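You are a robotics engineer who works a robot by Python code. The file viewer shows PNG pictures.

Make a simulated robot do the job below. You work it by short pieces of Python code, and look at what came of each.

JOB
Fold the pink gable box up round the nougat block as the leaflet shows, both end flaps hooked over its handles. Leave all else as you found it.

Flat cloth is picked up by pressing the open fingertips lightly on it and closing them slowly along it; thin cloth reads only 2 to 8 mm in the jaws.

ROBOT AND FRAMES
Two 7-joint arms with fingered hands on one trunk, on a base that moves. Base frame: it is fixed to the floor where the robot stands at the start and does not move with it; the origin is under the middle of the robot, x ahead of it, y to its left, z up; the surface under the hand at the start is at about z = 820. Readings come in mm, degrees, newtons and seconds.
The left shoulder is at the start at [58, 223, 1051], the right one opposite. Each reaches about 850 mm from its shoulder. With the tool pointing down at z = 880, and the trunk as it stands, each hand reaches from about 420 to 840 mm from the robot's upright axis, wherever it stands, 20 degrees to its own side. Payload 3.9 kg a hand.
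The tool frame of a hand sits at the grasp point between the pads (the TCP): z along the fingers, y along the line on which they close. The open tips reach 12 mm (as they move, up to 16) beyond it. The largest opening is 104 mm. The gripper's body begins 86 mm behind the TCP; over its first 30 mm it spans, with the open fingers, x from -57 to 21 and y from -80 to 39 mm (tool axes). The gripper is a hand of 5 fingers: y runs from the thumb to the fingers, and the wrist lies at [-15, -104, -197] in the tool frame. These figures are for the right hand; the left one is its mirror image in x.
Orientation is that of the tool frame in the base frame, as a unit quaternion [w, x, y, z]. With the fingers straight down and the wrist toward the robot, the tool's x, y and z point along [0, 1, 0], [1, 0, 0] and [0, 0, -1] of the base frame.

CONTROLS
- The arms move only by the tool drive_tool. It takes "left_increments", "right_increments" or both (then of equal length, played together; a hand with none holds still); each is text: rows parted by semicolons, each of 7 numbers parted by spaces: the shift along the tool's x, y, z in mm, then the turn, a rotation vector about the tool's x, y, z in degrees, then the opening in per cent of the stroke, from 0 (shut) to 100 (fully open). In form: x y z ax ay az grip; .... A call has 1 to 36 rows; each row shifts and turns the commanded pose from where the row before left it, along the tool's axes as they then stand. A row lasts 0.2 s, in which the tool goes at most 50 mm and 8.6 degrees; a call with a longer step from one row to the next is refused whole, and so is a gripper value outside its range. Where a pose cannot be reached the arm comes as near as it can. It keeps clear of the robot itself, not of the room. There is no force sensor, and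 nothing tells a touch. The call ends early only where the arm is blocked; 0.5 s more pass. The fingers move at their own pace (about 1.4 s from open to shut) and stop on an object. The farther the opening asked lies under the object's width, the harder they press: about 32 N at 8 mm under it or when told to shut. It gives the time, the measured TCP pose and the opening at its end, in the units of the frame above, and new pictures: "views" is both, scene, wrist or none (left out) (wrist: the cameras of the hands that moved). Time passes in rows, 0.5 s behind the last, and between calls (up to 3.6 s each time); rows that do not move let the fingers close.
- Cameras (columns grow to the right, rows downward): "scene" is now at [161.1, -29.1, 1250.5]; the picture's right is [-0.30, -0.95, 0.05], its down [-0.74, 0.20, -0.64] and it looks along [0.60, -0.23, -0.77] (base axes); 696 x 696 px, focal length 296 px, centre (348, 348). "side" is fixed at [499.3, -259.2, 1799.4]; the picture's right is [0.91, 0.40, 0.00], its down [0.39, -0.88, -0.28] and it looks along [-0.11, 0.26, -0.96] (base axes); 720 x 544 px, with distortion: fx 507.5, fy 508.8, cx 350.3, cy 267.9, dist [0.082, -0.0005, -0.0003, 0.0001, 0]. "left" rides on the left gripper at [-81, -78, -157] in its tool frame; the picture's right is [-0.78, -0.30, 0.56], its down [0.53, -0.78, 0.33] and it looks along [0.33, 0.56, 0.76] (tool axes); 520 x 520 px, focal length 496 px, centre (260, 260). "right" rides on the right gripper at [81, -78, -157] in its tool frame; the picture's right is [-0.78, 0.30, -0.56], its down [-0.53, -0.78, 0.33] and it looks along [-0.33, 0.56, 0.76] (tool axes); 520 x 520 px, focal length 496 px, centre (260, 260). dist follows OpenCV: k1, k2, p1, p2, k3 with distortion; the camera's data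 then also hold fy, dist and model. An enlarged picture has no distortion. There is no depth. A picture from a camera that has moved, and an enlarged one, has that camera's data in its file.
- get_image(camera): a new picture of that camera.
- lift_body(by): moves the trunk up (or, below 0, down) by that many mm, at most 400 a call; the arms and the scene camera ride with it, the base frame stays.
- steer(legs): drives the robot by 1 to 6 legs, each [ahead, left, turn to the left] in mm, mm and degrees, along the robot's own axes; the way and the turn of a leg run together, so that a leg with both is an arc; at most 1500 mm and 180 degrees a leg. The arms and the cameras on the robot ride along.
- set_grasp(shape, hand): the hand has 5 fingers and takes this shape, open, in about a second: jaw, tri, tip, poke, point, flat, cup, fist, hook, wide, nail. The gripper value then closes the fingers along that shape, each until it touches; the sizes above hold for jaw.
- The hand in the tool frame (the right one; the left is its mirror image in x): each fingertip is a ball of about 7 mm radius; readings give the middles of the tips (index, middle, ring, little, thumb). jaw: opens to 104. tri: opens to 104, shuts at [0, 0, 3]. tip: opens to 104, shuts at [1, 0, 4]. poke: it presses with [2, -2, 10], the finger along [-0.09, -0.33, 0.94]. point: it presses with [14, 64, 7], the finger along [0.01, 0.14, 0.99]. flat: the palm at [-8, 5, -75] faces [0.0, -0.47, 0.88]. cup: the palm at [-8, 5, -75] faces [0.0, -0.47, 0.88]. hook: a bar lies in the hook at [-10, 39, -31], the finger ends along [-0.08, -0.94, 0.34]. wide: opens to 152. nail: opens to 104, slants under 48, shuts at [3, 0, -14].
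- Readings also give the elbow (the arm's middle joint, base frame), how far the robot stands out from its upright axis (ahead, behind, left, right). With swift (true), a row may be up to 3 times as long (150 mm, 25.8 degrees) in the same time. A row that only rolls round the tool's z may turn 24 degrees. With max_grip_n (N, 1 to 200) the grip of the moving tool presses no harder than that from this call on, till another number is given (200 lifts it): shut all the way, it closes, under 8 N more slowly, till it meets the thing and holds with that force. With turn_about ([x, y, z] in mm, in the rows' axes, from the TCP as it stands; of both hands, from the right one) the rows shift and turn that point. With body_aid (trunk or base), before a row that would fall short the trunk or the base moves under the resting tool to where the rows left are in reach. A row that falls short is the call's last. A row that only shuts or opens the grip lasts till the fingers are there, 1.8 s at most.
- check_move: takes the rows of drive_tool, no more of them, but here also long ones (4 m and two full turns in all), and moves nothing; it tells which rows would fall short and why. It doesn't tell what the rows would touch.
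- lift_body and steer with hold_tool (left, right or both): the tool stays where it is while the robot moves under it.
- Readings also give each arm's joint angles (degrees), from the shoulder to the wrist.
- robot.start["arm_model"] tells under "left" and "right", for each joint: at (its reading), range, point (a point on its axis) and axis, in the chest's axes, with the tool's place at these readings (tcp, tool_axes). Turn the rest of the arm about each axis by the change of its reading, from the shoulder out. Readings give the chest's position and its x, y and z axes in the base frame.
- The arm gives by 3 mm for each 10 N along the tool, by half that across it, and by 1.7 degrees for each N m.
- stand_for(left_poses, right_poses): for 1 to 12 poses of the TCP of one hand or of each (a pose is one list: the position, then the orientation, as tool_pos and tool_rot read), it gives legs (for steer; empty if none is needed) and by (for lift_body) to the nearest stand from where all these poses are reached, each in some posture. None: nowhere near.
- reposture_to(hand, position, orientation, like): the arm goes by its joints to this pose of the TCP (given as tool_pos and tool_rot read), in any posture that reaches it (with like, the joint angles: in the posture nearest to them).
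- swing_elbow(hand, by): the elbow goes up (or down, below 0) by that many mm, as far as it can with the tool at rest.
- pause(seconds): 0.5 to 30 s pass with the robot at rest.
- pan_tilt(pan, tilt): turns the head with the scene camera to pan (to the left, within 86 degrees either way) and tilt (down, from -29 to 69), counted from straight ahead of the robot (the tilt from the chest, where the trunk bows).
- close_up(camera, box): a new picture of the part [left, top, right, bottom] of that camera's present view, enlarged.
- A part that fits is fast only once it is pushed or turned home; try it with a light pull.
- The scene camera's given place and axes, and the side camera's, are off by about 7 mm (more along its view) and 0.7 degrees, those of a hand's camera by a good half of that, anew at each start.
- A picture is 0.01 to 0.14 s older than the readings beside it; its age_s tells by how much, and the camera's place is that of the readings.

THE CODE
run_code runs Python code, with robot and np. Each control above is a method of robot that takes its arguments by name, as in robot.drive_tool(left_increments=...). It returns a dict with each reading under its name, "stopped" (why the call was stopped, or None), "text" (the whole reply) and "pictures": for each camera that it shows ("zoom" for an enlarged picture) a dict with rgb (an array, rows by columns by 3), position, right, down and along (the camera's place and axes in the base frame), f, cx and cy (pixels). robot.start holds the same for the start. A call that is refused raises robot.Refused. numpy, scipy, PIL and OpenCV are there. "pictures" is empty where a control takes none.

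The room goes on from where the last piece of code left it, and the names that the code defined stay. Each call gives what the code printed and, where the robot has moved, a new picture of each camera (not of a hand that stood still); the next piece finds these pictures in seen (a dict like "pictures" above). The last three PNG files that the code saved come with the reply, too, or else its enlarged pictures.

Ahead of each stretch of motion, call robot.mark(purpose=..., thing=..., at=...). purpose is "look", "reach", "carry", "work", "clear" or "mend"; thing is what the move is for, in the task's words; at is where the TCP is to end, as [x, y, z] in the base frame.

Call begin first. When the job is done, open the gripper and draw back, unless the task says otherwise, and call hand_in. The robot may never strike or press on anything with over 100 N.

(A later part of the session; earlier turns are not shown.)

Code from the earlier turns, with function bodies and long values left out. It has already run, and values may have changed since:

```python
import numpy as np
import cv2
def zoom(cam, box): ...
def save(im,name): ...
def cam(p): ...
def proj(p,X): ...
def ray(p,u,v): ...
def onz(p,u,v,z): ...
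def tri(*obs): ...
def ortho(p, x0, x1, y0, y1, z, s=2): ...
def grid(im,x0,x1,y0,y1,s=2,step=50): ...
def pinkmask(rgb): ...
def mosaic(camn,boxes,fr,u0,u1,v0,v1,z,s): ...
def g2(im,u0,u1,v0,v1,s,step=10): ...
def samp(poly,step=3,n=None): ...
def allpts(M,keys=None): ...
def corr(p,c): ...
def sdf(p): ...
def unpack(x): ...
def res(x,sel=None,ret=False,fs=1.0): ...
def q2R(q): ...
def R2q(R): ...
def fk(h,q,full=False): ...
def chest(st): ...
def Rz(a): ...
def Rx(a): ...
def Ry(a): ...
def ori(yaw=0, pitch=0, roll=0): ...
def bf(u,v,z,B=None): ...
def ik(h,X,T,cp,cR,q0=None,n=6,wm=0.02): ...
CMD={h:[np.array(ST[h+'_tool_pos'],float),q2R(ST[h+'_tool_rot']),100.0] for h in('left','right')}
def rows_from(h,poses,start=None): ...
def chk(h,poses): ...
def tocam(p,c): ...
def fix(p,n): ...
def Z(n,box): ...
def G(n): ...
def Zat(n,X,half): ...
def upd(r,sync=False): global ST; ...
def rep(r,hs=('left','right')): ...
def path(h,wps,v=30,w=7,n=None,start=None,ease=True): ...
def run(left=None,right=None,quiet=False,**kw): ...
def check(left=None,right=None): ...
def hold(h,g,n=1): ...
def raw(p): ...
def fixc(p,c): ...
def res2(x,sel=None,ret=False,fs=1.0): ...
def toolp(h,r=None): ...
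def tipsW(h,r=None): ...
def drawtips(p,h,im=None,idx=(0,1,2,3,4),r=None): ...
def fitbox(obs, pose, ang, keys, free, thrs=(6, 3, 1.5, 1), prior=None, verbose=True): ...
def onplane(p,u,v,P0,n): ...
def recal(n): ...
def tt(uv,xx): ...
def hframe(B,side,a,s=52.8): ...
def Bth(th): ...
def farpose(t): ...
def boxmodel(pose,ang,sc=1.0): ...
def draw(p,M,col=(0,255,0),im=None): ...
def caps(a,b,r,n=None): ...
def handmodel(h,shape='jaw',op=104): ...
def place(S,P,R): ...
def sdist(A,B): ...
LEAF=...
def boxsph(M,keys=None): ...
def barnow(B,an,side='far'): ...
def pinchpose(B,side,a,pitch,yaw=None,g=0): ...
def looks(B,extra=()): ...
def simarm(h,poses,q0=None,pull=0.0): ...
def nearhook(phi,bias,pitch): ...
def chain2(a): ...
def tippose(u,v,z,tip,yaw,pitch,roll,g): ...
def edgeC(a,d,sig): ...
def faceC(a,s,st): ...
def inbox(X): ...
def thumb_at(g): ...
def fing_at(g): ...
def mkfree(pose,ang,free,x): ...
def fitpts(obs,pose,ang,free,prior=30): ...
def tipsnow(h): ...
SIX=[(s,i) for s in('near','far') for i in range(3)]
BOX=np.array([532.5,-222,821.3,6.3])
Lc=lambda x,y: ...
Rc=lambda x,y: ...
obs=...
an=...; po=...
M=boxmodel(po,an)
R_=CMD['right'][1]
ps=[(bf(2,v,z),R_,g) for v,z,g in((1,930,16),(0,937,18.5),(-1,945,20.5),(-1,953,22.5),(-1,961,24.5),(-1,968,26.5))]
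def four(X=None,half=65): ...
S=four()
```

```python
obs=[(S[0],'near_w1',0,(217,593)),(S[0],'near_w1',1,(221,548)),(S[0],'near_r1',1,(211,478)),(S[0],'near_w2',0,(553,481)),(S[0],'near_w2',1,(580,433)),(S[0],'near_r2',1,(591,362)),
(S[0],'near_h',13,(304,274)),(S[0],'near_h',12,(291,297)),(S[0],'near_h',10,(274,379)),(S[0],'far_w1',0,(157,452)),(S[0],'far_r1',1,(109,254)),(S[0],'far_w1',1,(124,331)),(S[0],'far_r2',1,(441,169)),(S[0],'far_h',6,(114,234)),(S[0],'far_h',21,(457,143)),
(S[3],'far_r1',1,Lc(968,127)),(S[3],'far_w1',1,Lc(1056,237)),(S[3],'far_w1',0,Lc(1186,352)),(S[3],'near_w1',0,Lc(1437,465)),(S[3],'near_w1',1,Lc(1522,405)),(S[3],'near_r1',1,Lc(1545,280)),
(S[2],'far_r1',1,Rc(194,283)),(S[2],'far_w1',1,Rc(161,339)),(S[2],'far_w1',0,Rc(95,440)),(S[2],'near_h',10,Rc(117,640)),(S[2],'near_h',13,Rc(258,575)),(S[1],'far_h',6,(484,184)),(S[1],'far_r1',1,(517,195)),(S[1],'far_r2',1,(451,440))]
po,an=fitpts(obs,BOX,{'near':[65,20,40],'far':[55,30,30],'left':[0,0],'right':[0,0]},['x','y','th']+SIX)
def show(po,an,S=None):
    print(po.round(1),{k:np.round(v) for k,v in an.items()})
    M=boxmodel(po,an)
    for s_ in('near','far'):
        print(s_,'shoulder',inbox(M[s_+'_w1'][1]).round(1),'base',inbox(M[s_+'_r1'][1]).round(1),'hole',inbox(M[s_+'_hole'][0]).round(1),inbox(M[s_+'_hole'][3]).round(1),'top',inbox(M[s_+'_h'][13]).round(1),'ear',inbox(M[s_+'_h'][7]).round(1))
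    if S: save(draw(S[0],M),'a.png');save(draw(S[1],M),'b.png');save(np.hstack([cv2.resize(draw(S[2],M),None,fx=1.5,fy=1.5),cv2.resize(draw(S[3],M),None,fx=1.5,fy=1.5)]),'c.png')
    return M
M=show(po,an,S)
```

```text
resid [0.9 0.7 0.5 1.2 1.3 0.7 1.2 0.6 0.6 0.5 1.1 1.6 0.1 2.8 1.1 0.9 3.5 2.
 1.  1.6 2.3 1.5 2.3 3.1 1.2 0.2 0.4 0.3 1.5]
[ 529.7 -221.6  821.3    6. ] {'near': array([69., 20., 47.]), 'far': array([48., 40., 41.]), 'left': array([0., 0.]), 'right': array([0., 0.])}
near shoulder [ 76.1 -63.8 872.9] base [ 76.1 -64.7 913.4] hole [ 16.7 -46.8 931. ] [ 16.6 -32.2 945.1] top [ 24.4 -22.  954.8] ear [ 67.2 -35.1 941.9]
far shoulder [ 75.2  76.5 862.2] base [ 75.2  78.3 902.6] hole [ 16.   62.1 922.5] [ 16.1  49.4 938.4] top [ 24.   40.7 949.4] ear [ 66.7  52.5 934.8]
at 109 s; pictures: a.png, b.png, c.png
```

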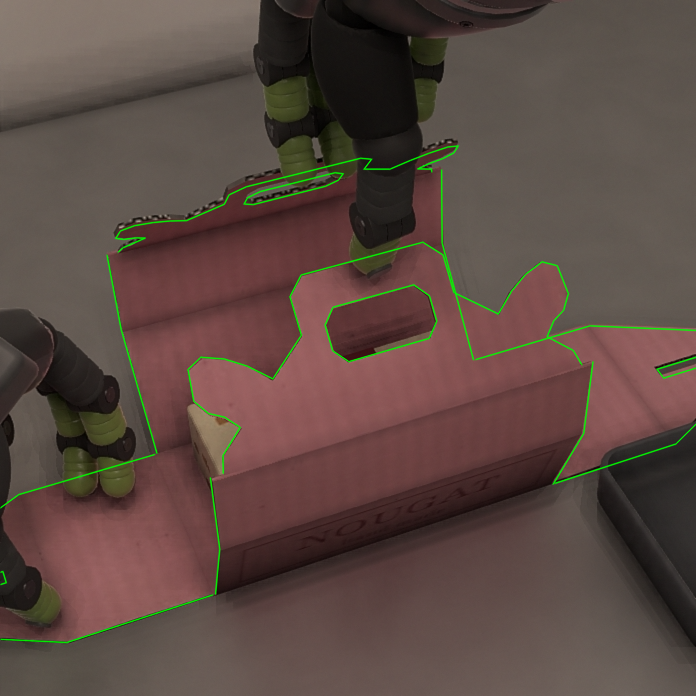

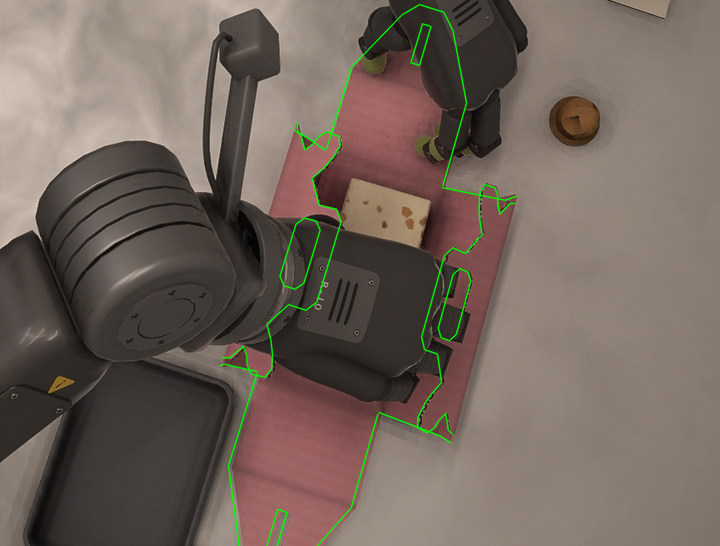

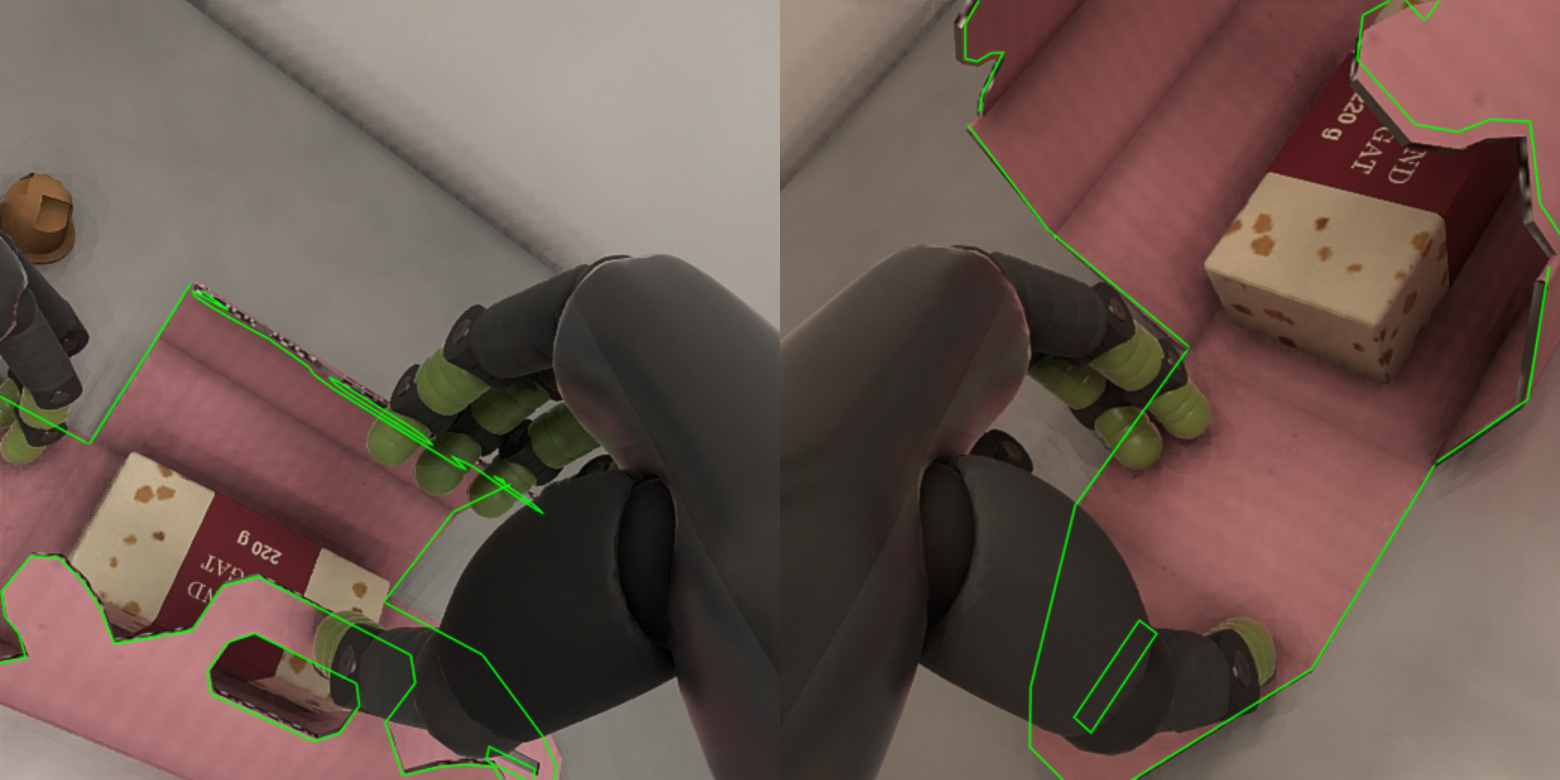

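```python
BOX=np.array([529.7,-221.6,821.3,6.0]); AN={'near':[69,20,47],'far':[48,40,41],'left':[0,0],'right':[0,0]}
M=show(BOX,AN)
UR=-14; RR=12
def straddle(vf,zf,pitch,g=100,u=UR,roll=RR):
    R=ori(BOX[3],pitch,roll); f=fing_at(g)*[0,1,1]; P=bf(u,vf,zf)-R@f
    return (P,R,g)
wr=[(bf(-8,12,962),ori(BOX[3],-4,8),100),straddle(96,928,-9),straddle(95,900,-9),straddle(87,898,-4)]
for w in wr: print(inbox(w[0]).round(1),'thumb',inbox(w[0]+w[1]@thumb_at(100)).round(1),'fing',inbox(w[0]+w[1]@fing_at(100)).round(1))
pr=path('right',[wr[0]+(5,),wr[1]+(20,),wr[2]+(14,),wr[3]+(6,)],w=4)
RL=ori(BOX[3],0,-53)
wl=[(bf(128,0,865),ori(BOX[3]-28,0,-20),35),(bf(112,6,950),ori(BOX[3]-8,0,-42),8),(bf(68,11,972),RL,2),(bf(19,11,936),RL,2,16)]
pl=path('left',wl,v=28,w=6)
print(len(pr),len(pl))
n=max(len(pr),len(pl)); pr2=pr+[pr[-1]]*(n-len(pr)); pl2=[tuple(CMD['left'])]*(n-len(pl))+pl
BS=boxsph(M,[k for k in M if k[:4] in('near','far_')])
for a_,b_ in zip(pl2,pr2):
    PL=place(handmodel('left','tri',a_[2]*1.04),a_[0],a_[1]); PR=place(handmodel('right','wide',min(b_[2]*1.5,150)),b_[0]-b_[1]@np.array([0,0,max(0,b_[2]-68)/2]),b_[1]); PR2=place(handmodel('right','wide',min(b_[2]*1.5,150)),b_[0],b_[1]); PR2['fing']=PR['fing']
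    print(sdist(PL,PR2),sdist(PL,LEAF if isinstance(LEAF,dict) else {'leaf':LEAF})[0],sdist(PL,BS),sdist(PR2,BS))
check(left=pl2,right=pr2); print(simarm('left',pl2)[-1],simarm('right',pr2)[-1])
```

```text
[ 529.7 -221.6  821.3    6. ] {'near': array([69, 20, 47]), 'far': array([48, 40, 41]), 'left': array([0, 0]), 'right': array([0, 0])}
near shoulder [ 75.  -61.2 873. ] base [ 75.  -61.9 913.5] hole [ 15.7 -43.6 931.2] [ 15.7 -29.  945.3] top [ 23.6 -18.8 955.1] ear [ 66.3 -32.2 942.1]
far shoulder [ 75.   78.4 862.5] base [ 75.   79.8 902.9] hole [ 15.7  63.8 922.7] [ 15.7  51.  938.5] top [ 23.6  42.1 949.4] ear [ 66.3  53.9 935. ]
[ -8.  12. 962.] thumb [-10.6 -68.9 980.5] fing [-14.   95.7 968.8]
[-13.9  11.9 927.8] thumb [-19.3 -67.  952.9] fing [-18.9  96.  927. ]
[-13.9  10.9 899.8] thumb [-19.3 -68.  924.9] fing [-18.9  95.  899. ]
[-12.4   3.3 890.6] thumb [-16.3 -77.6 908.9] fing [-18.9  87.  897. ]
10 14
(79.3, 'cam', 'cam') 21.2 (31.8, 'fing', 'far_w1') (5.3, 'fing', 'far_h')
(69.8, 'cam', 'cam') 20.6 (35.8, 'fing', 'far_h') (12.7, 'fing', 'far_h')
(68.1, 'cam', 'cam') 19.6 (37.7, 'fing', 'far_h') (31.2, 'fing', 'far_h')
(70.7, 'cam', 'cam') 19.9 (42.5, 'fing', 'far_h') (38.1, 'fing', 'far_h')
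(77.5, 'cam', 'cam') 20.2 (43.8, 'fing', 'far_h') (24.8, 'fing', 'far_h')
(83.4, 'cam', 'cam') 21.9 (44.3, 'fing', 'near_h') (16.9, 'fing', 'near_hole')
(89.1, 'cam', 'cam') 24.3 (41.2, 'fing', 'near_h') (6.8, 'palm', 'near_h')
(89.7, 'cam', 'cam') 33.4 (36.4, 'fing', 'near_h') (2.6, 'palm', 'near_h')
(72.3, 'fing', 'palm') 51.2 (34.7, 'fing', 'near_h') (2.5, 'palm', 'near_h')
(55.0, 'fing', 'palm') 65.2 (33.6, 'fing', 'near_h') (3.7, 'fing', 'far_h')
(41.2, 'fing', 'palm') 76.7 (22.8, 'fing', 'near_h') (3.7, 'fing', 'far_h')
(30.3, 'fing', 'palm') 86.4 (14.9, 'fing', 'near_h') (3.7, 'fing', 'far_h')
(23.6, 'cam', 'cam') 93.4 (8.5, 'fing', 'far_h') (3.7, 'fing', 'far_h')
(15.5, 'cam', 'cam') 95.5 (2.9, 'fing', 'far_h') (3.7, 'fing', 'far_h')
14 rows: ['every row is in reach']
(array([ 67.,  17., -68.,  94.,  32., -50., 101.]), array([288., 220., 980.]), array([ 417.,  -47., 1043.])) (array([ 75.,  44., -69.,  98.,  61., -68.,  50.]), array([ 245., -519., 1046.]), array([ 450., -300., 1087.]))
at 109 s; pictures: scene, side
```

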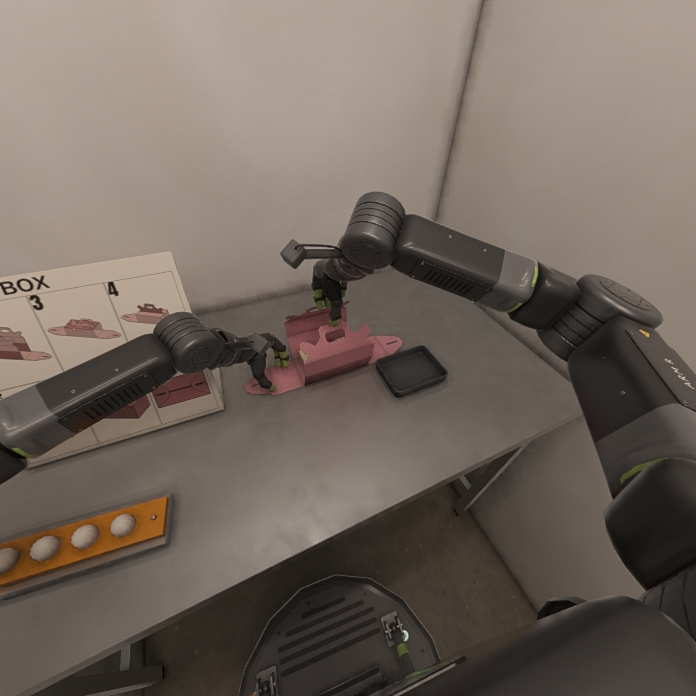

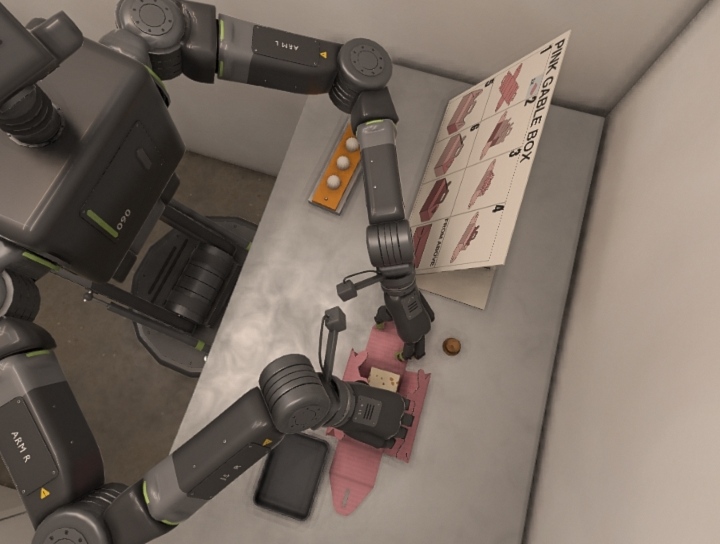

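```python
RL=ori(BOX[3],0,-55)
wl=[(bf(128,0,865),ori(BOX[3]-28,0,-20),35),(bf(112,6,950),ori(BOX[3]-8,0,-43),8),(bf(68,9,970),RL,2),(bf(20,9,936),RL,2,16)]
pl=path('left',wl,v=28,w=6)
p0=path('right',[(bf(-6,10,966),ori(BOX[3],-4,7),100)],n=5,ease=False); p0=[(a,b,100) for a,b,c in p0]
p1=path('right',[wr[1]+(20,),wr[2]+(14,),wr[3]+(6,)],w=4,start=p0[-1])
pr=p0+p1; print(len(pl),len(pr))
robot.mark(purpose='reach',thing='roofs and handles of the pink gable box',at=wr[3][0].round().tolist())
r=run(left=pl,right=pr)
print([inbox(t).round(1) for t in tipsnow('right')]); print([inbox(t).round(1) for t in tipsnow('left')]); print(r['left_elbow'],r['right_elbow'])
S=four()
```

```text
14 12
t 112.2 stopped None
left [ 538.  -198.4  930.7] err [ 1.4  2.4 -5.3] [ 0.2  0.5 -0. ] open 3.4 tri q [64.4, 18.1, -66.0, 94.6, 31.4, -48.5, 100.6]
   tips [[-8.5, 6.5, 4.3], [9.0, 8.2, 4.3], [25.1, -6.1, -54.9], [36.7, -7.8, -61.7], [0.1, -8.6, 3.3]]
right [ 533.6 -231.5  890. ] err [-0.6  2.1 -0.6] [-0.1  0.3  0.1] open 151.6 wide q [74.6, 43.1, -67.8, 97.9, 60.2, -69.0, 50.3]
   tips [[5.6, 82.1, -15.0], [-11.2, 83.0, -13.1], [-27.5, 82.8, -17.0], [-45.7, 78.2, -38.8], [0.8, -84.0, -15.5]]
[array([ -6.5,  87.1, 901. ]), array([-22.7,  87.4, 896. ]), array([-39.8,  87.6, 896. ]), array([-62.5,  84.2, 913. ]), array([-14.2, -79.6, 911. ])]
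[array([ 13.1,  14.8, 935. ]), array([ 23. ,  16.8, 921. ]), array([ 80.9,   1.8, 942. ]), array([ 93.,   1., 936.]), array([ 1.88e+01, -7.00e-01,  9.29e+02])]
[283.8, 223.6, 969.6] [248.1, -517.4, 1043.6]
at 112 s; pictures: scene, right, left, side, a.png, b.png, c.png
```

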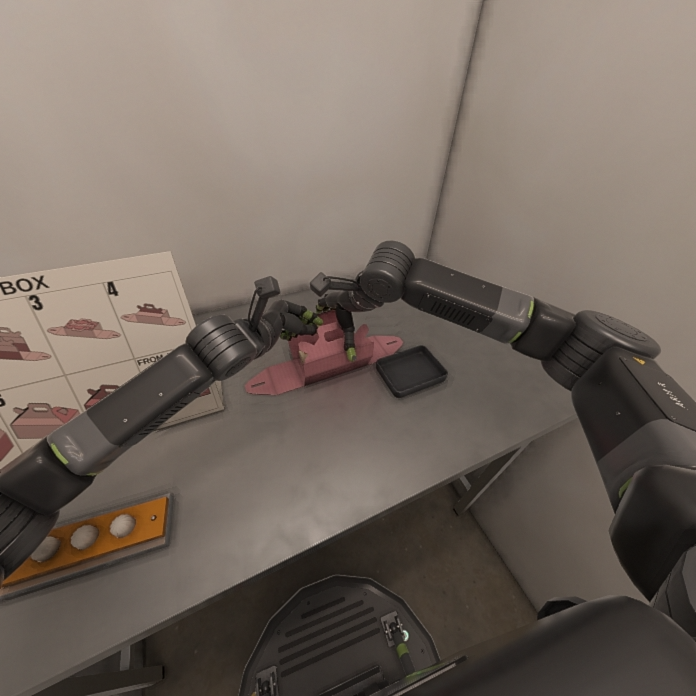

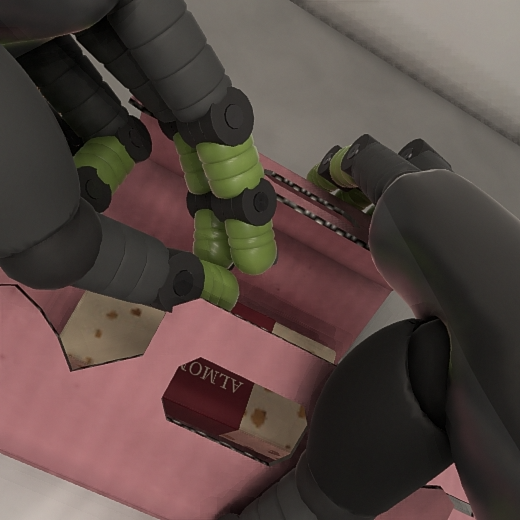

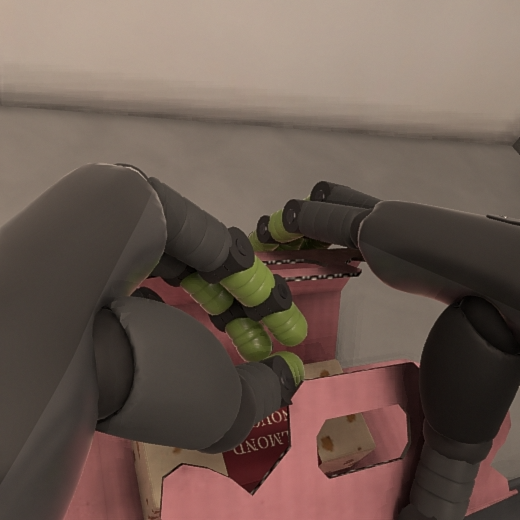

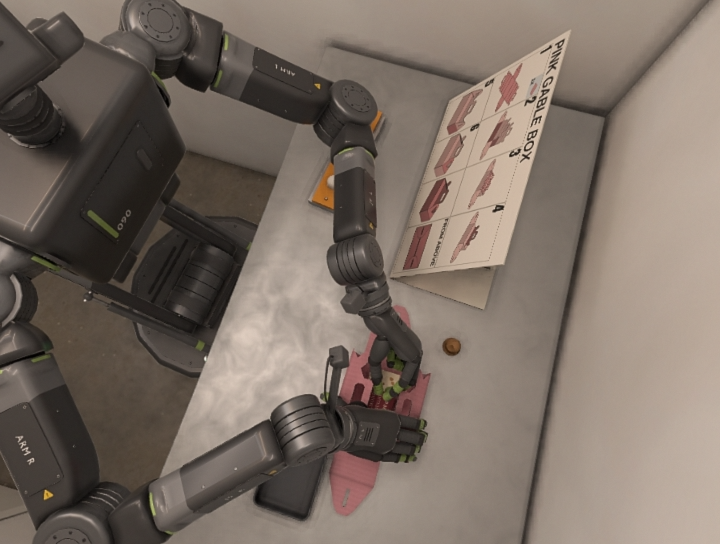

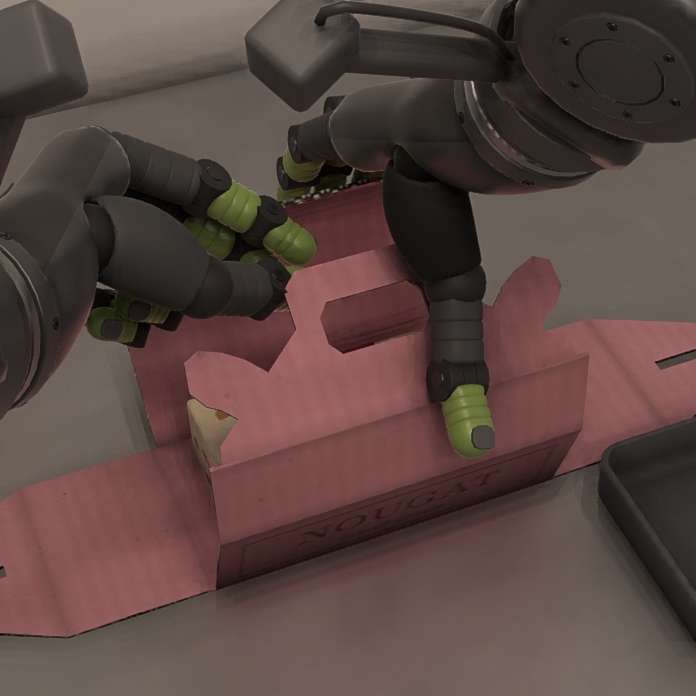

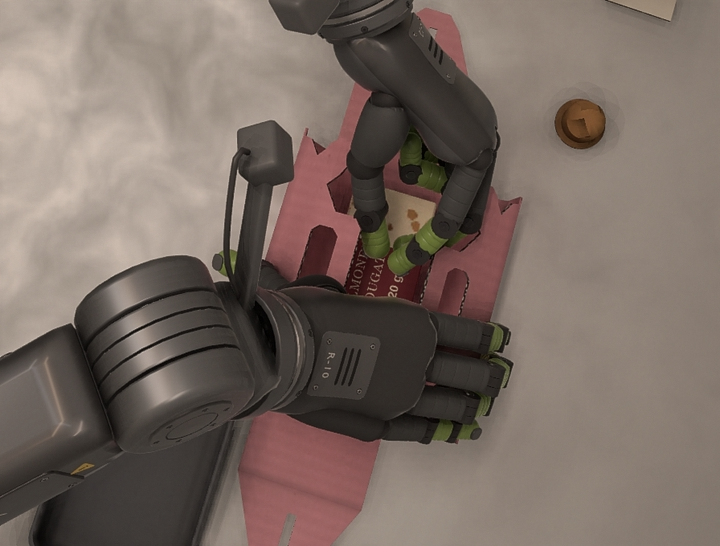

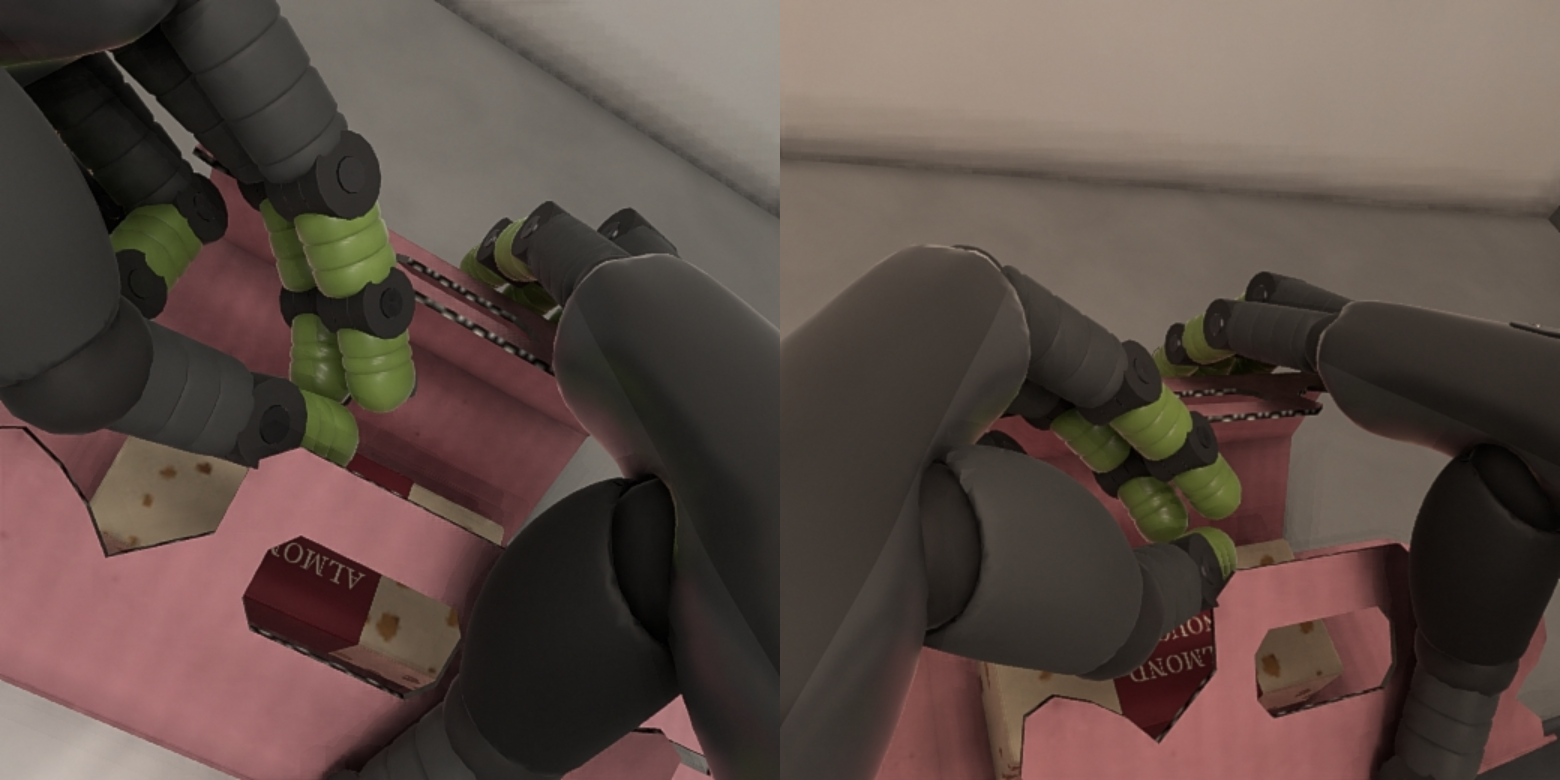

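```python
obs=[(S[0],'near_w1',0,(218,589)),(S[0],'near_w1',1,(219,543)),(S[0],'near_r1',1,(208,469)),(S[0],'near_w2',0,(553,478)),(S[0],'near_w2',1,(578,428)),(S[0],'near_r2',1,(589,353)),
(S[0],'near_h',12,(286,289)),(S[0],'near_h',10,(270,371)),(S[0],'far_w1',0,(155,447)),(S[0],'near_h',6,(185,362)),(S[0],'near_h',20,(532,256)),
(S[2],'near_h',10,Rc(106,556)),(S[2],'near_h',13,Rc(302,448)),(S[3],'near_h',10,Lc(1158,742)),(S[3],'near_h',14,Lc(1397,545)),(S[1],'far_r1',1,(523,198)),(S[1],'near_r1',1,(305,128)),(S[3],'far_w2',1,Lc(1288,458)),(S[3],'far_r2',1,Lc(1302,415))]
po,an=fitpts(obs,BOX,AN,['x','y','th']+SIX)
M=show(po,an,S)
```

```text
resid [ 2.7  1.7  1.7  4.8  2.3  1.1  1.6  1.3  3.   1.3  1.5  1.4  1.4  0.3
  0.9  4.9  2.2 11.   6.5]
[ 525.5 -222.1  821.3    4.9] {'near': array([73., 18., 57.]), 'far': array([23., 78., 41.]), 'left': array([0., 0.]), 'right': array([0., 0.])}
near shoulder [ 76.1 -60.5 874.2] base [ 76.  -60.  914.7] hole [ 16.3 -39.7 928.4] [ 16.  -22.7 939.4] top [ 23.7 -10.6 947. ] ear [ 66.7 -25.5 936.9]
far shoulder [ 73.1  89.4 843.2] base [ 73.3  81.4 882.9] hole [ 14.4  60.1 898.4] [ 14.7  44.  910.8] top [ 22.8  33.  919.4] ear [ 65.2  48.6 908. ]
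at 112 s; pictures: a.png, b.png, c.png
```

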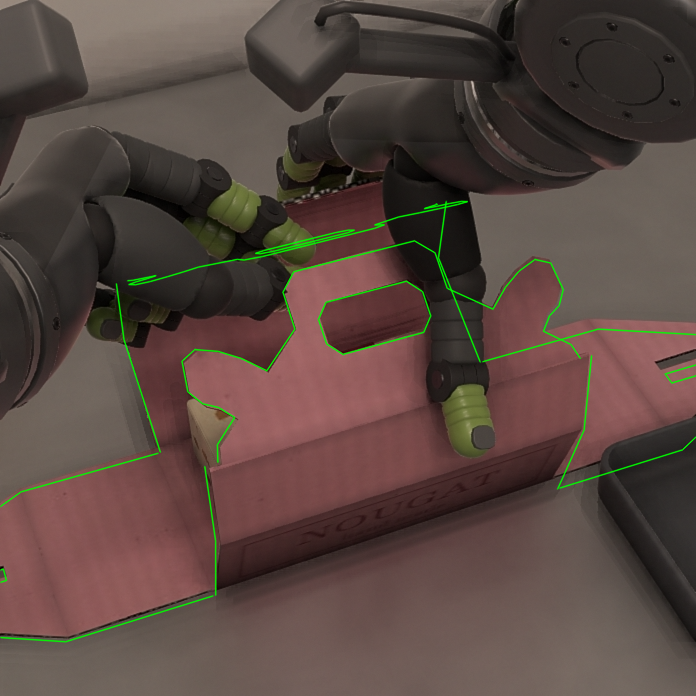

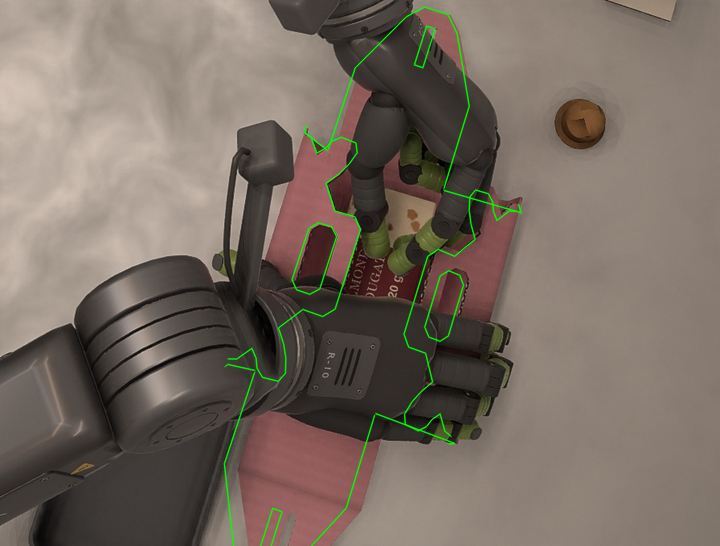

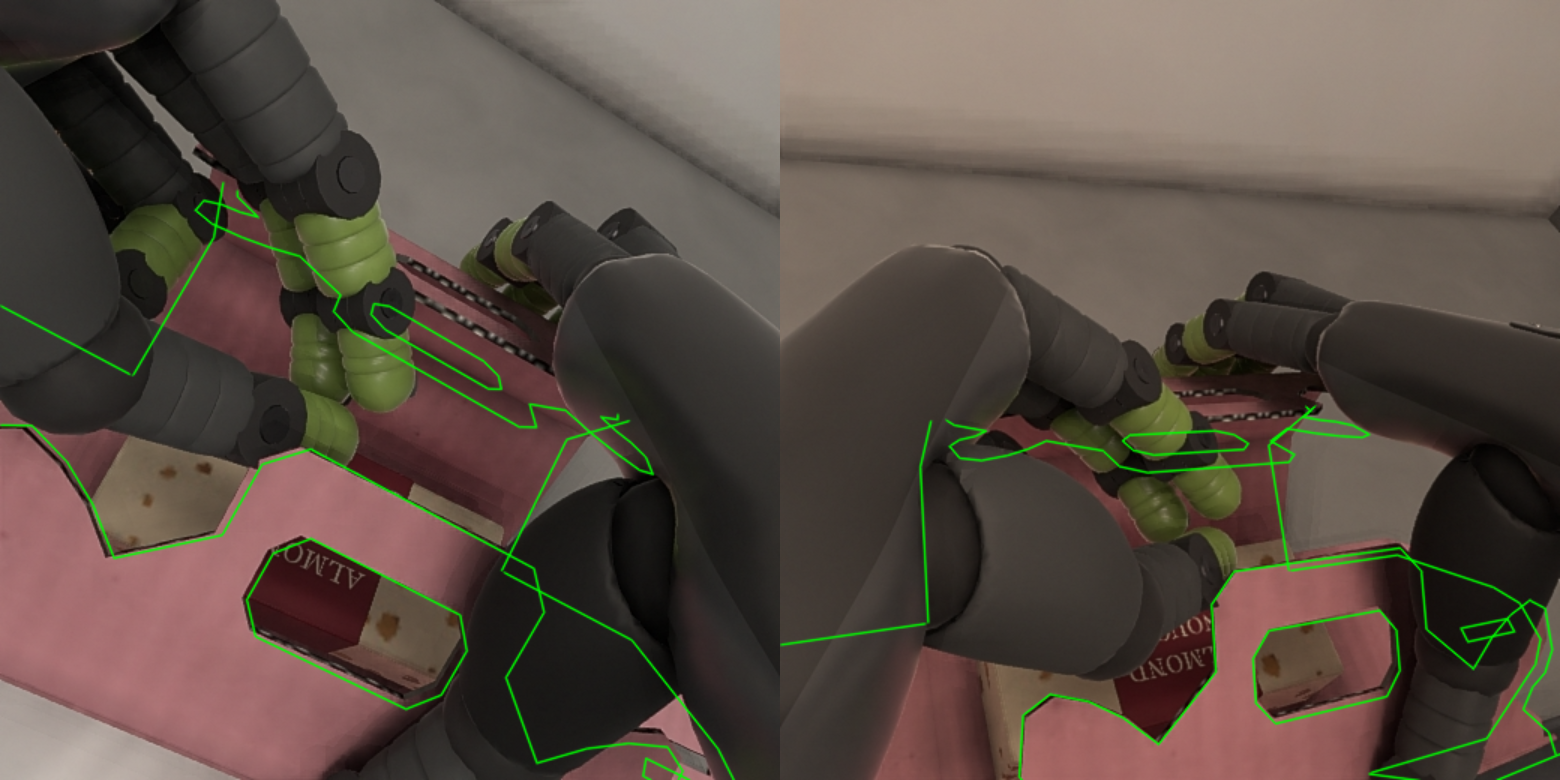

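```python
po,an=fitpts(obs[:-2],BOX,AN,['x','y','th',('near',0),('near',1),('near',2),('far',0)])
M=show(po,an,S)
a=Zat('left',bf(-20,-25,950),110); save(a['rgb'],'b.png')
```

```text
resid [1.5 0.2 0.4 0.4 1.9 0.6 1.6 0.8 0.4 0.7 0.3 1.9 1.3 0.6 0.5 0.2 1.1]
[ 530.1 -221.3  821.3    6.1] {'near': array([69., 22., 54.]), 'far': array([47., 40., 41.]), 'left': array([0., 0.]), 'right': array([0., 0.])}
near shoulder [ 75.1 -61.1 872.9] base [ 75.1 -60.3 913.4] hole [ 15.9 -39.3 927.9] [ 15.9 -22.6 939.4] top [ 23.8 -11.  947.4] ear [ 66.5 -26.4 936.9]
far shoulder [ 75.4  79.1 862. ] base [ 75.4  81.  902.5] hole [ 16.1  65.3 922.4] [ 16.   52.7 938.3] top [ 23.9  44.  949.4] ear [ 66.6  55.4 934.8]
at 112 s; pictures: a.png, c.png, b.png
```

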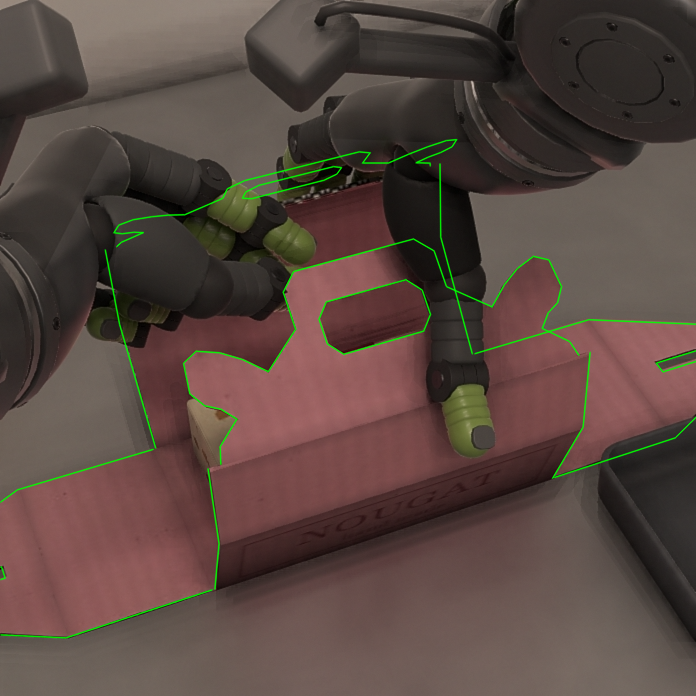

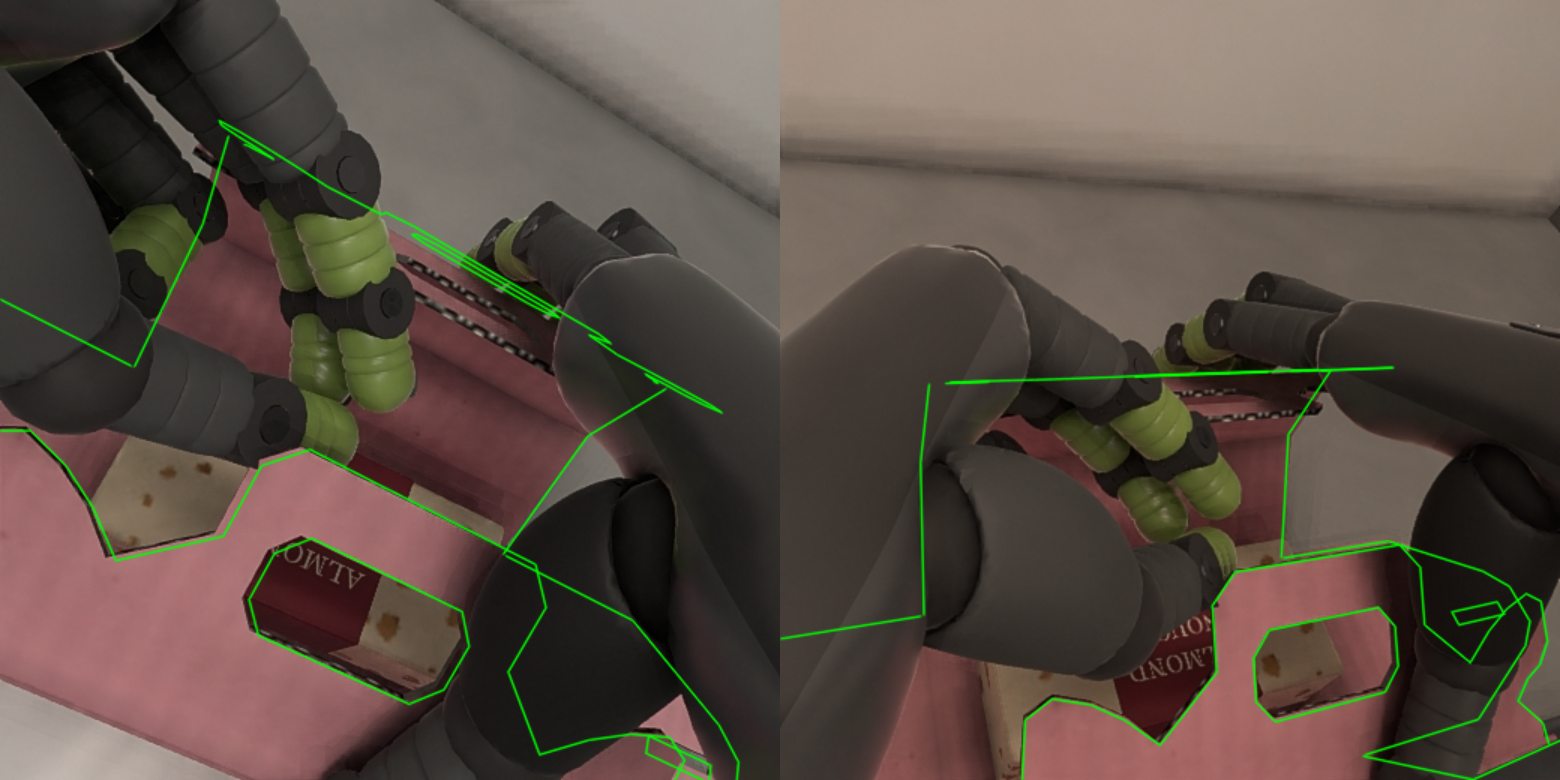

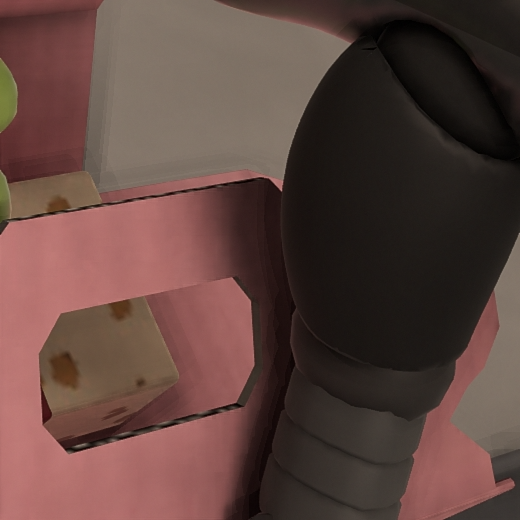

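```python
a=Z('right',[120,240,250,370]); b=Z('left',[240,330,350,440]); c=Zat('scene',bf(15,-12,945),22)
save(np.hstack([a['rgb'],b['rgb']]),'a.png'); save(c['rgb'],'b.png'); d=Zat('side',bf(15,0,945),35); save(d['rgb'],'c.png')
```

```text
at 112 s; pictures: a.png, b.png, c.png
```

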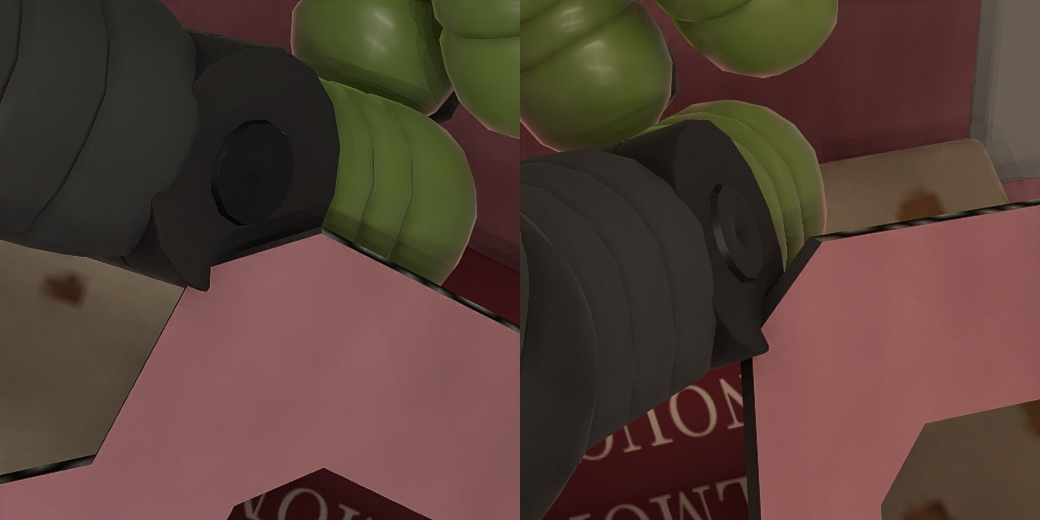

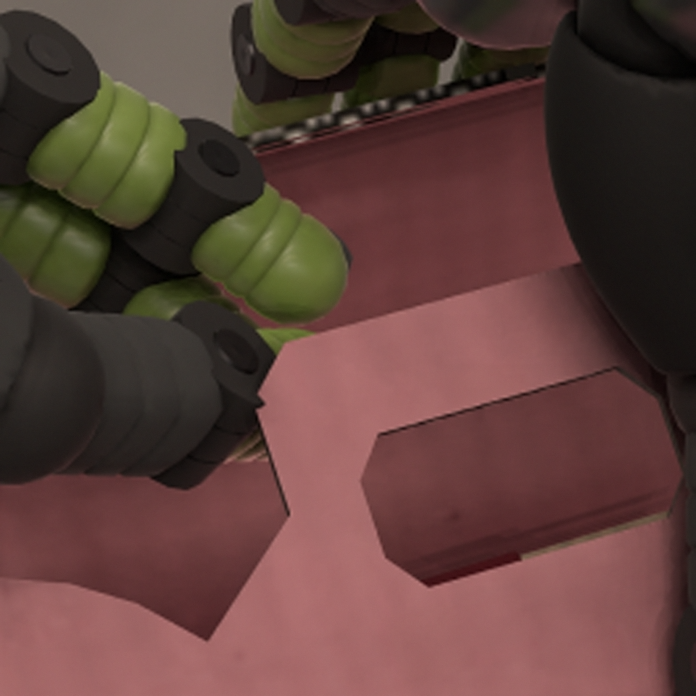

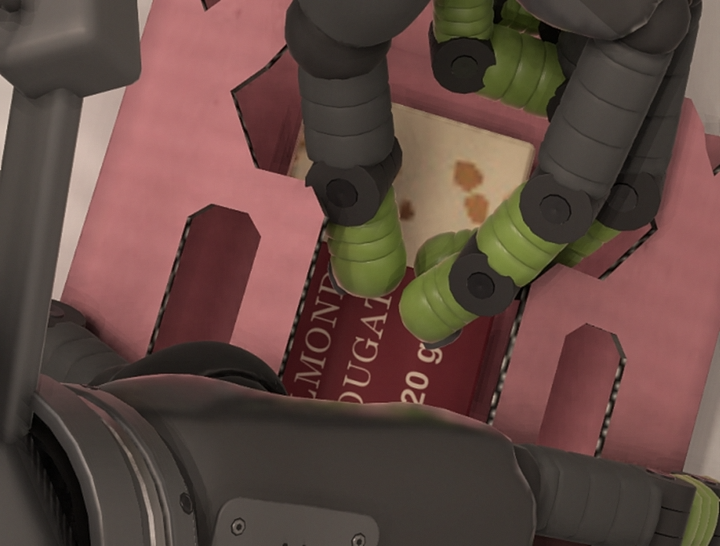

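```python
e=Z('left',[250,230,380,360]); f_=Z('right',[240,130,400,290])
ob2=[(d,'far_hole',0,(625,360)),(d,'far_hole',1,(615,332)),(d,'far_hole',2,(590,325)),(d,'far_hole',3,(565,345)),(d,'far_h',10,(608,278)),(S[1],'far_r1',1,(523,198)),(S[3],'far_h',14,Lc(1316,412)),(S[3],'far_w2',1,Lc(1288,458))]
po2,an2=fitpts(ob2,po,an,[('far',0),('far',1),('far',2)])
M=show(po2,an2)
save(np.hstack([draw(e,M),draw(f_,M)]),'a.png'); save(draw(d,M),'c.png'); save(np.hstack([e['rgb'],f_['rgb']]),'b.png')
for nm,o in (('L thumb IP',((d,342,190),(a,252,172),(c,235,350))),('L index DIP',((d,477,285),(c,218,160))),('L index PIP',((d,556,207),(c,48,57))),('L mid PIP',((d,625,200),(S[2],*Rc(240,190))))):
    X,er=tri(*o); P,R=toolp('left'); print(nm,inbox(X).round(1),er,'tool',(R.T@(X-P)).round(1))
```

```text
resid [ 0.3  0.6  2.2  2.8 15.   0.9  1.1  9.3]
[ 530.1 -221.3  821.3    6.1] {'near': array([69., 22., 54.]), 'far': array([54., 27., 61.]), 'left': array([0., 0.]), 'right': array([0., 0.])}
near shoulder [ 75.1 -61.1 872.9] base [ 75.1 -60.3 913.4] hole [ 15.9 -39.3 927.9] [ 15.9 -22.6 939.4] top [ 23.8 -11.  947.4] ear [ 66.5 -26.4 936.9]
far shoulder [ 75.4  73.8 866.4] base [ 75.4  80.1 906.4] hole [ 16.   60.2 922.1] [ 16.   44.2 934.6] top [ 23.9  33.1 943.3] ear [ 66.6  47.7 931.8]
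L thumb IP [ 30.   -8.9 946. ] [0.4, 1.0, 0.9] tool [ -7.9 -19.7 -15.2]
L index DIP [ 19.7  24.1 948.5] [0.0, 0.0] tool [-16.1  13.2  -8.3]
L index PIP [ 38.3  34.1 963.4] [0.5, 0.5] tool [-17.5  23.1 -32.1]
L mid PIP [ 54.9  50.9 922.6] [6.5, 6.5] tool [ 25.3  40.2 -22.2]
at 112 s; pictures: a.png, c.png, b.png
```

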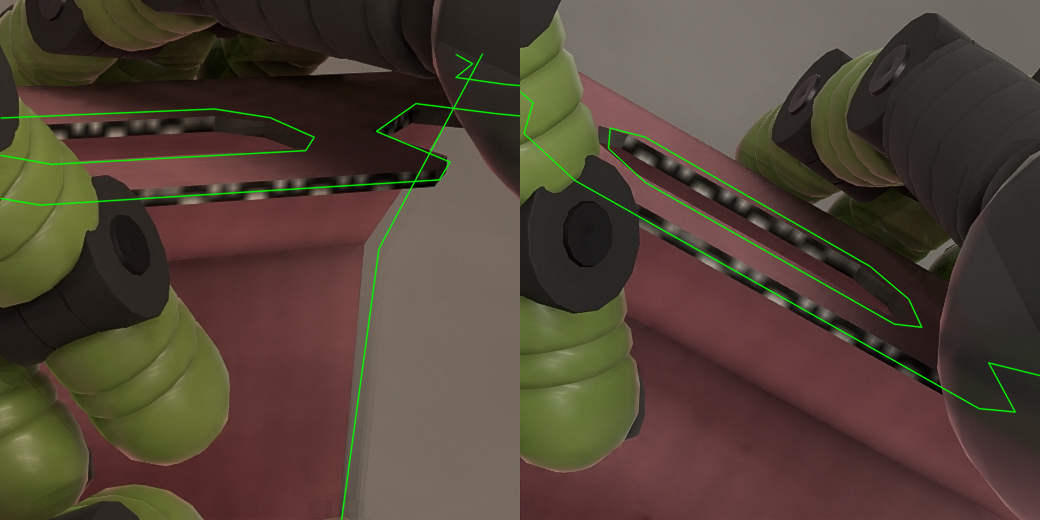

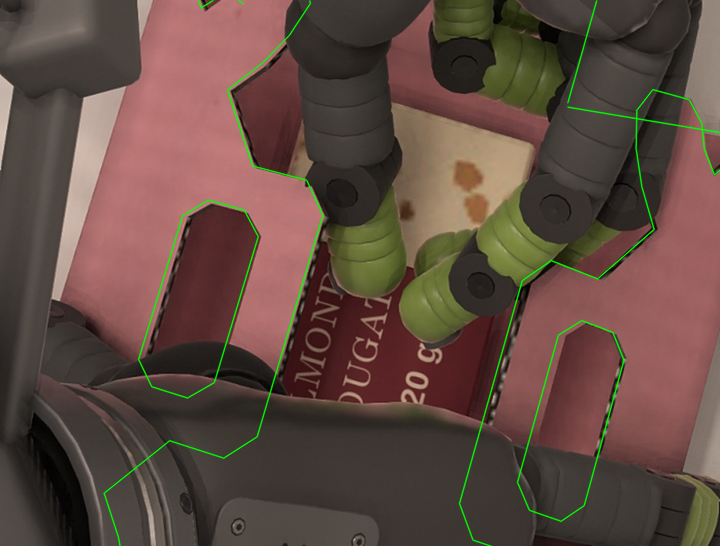

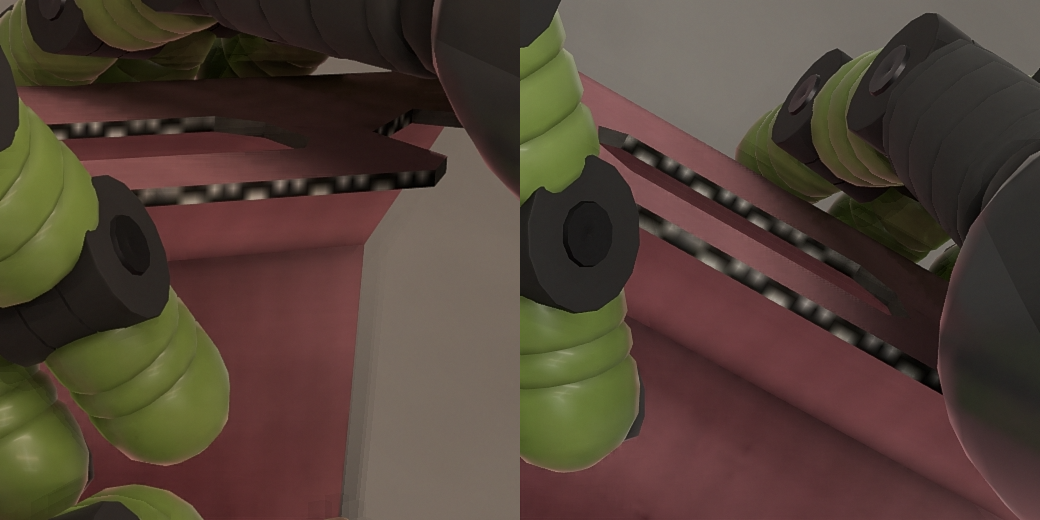

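```python
g1=Zat('scene',bf(-20,-45,945),45); g2=Z('left',[340,270,520,450]); g3=Z('right',[240,280,480,520])
save(g1['rgb'],'a.png'); save(np.hstack([g2['rgb'],g3['rgb']]),'b.png')
```

```text
at 112 s; pictures: a.png, b.png
```

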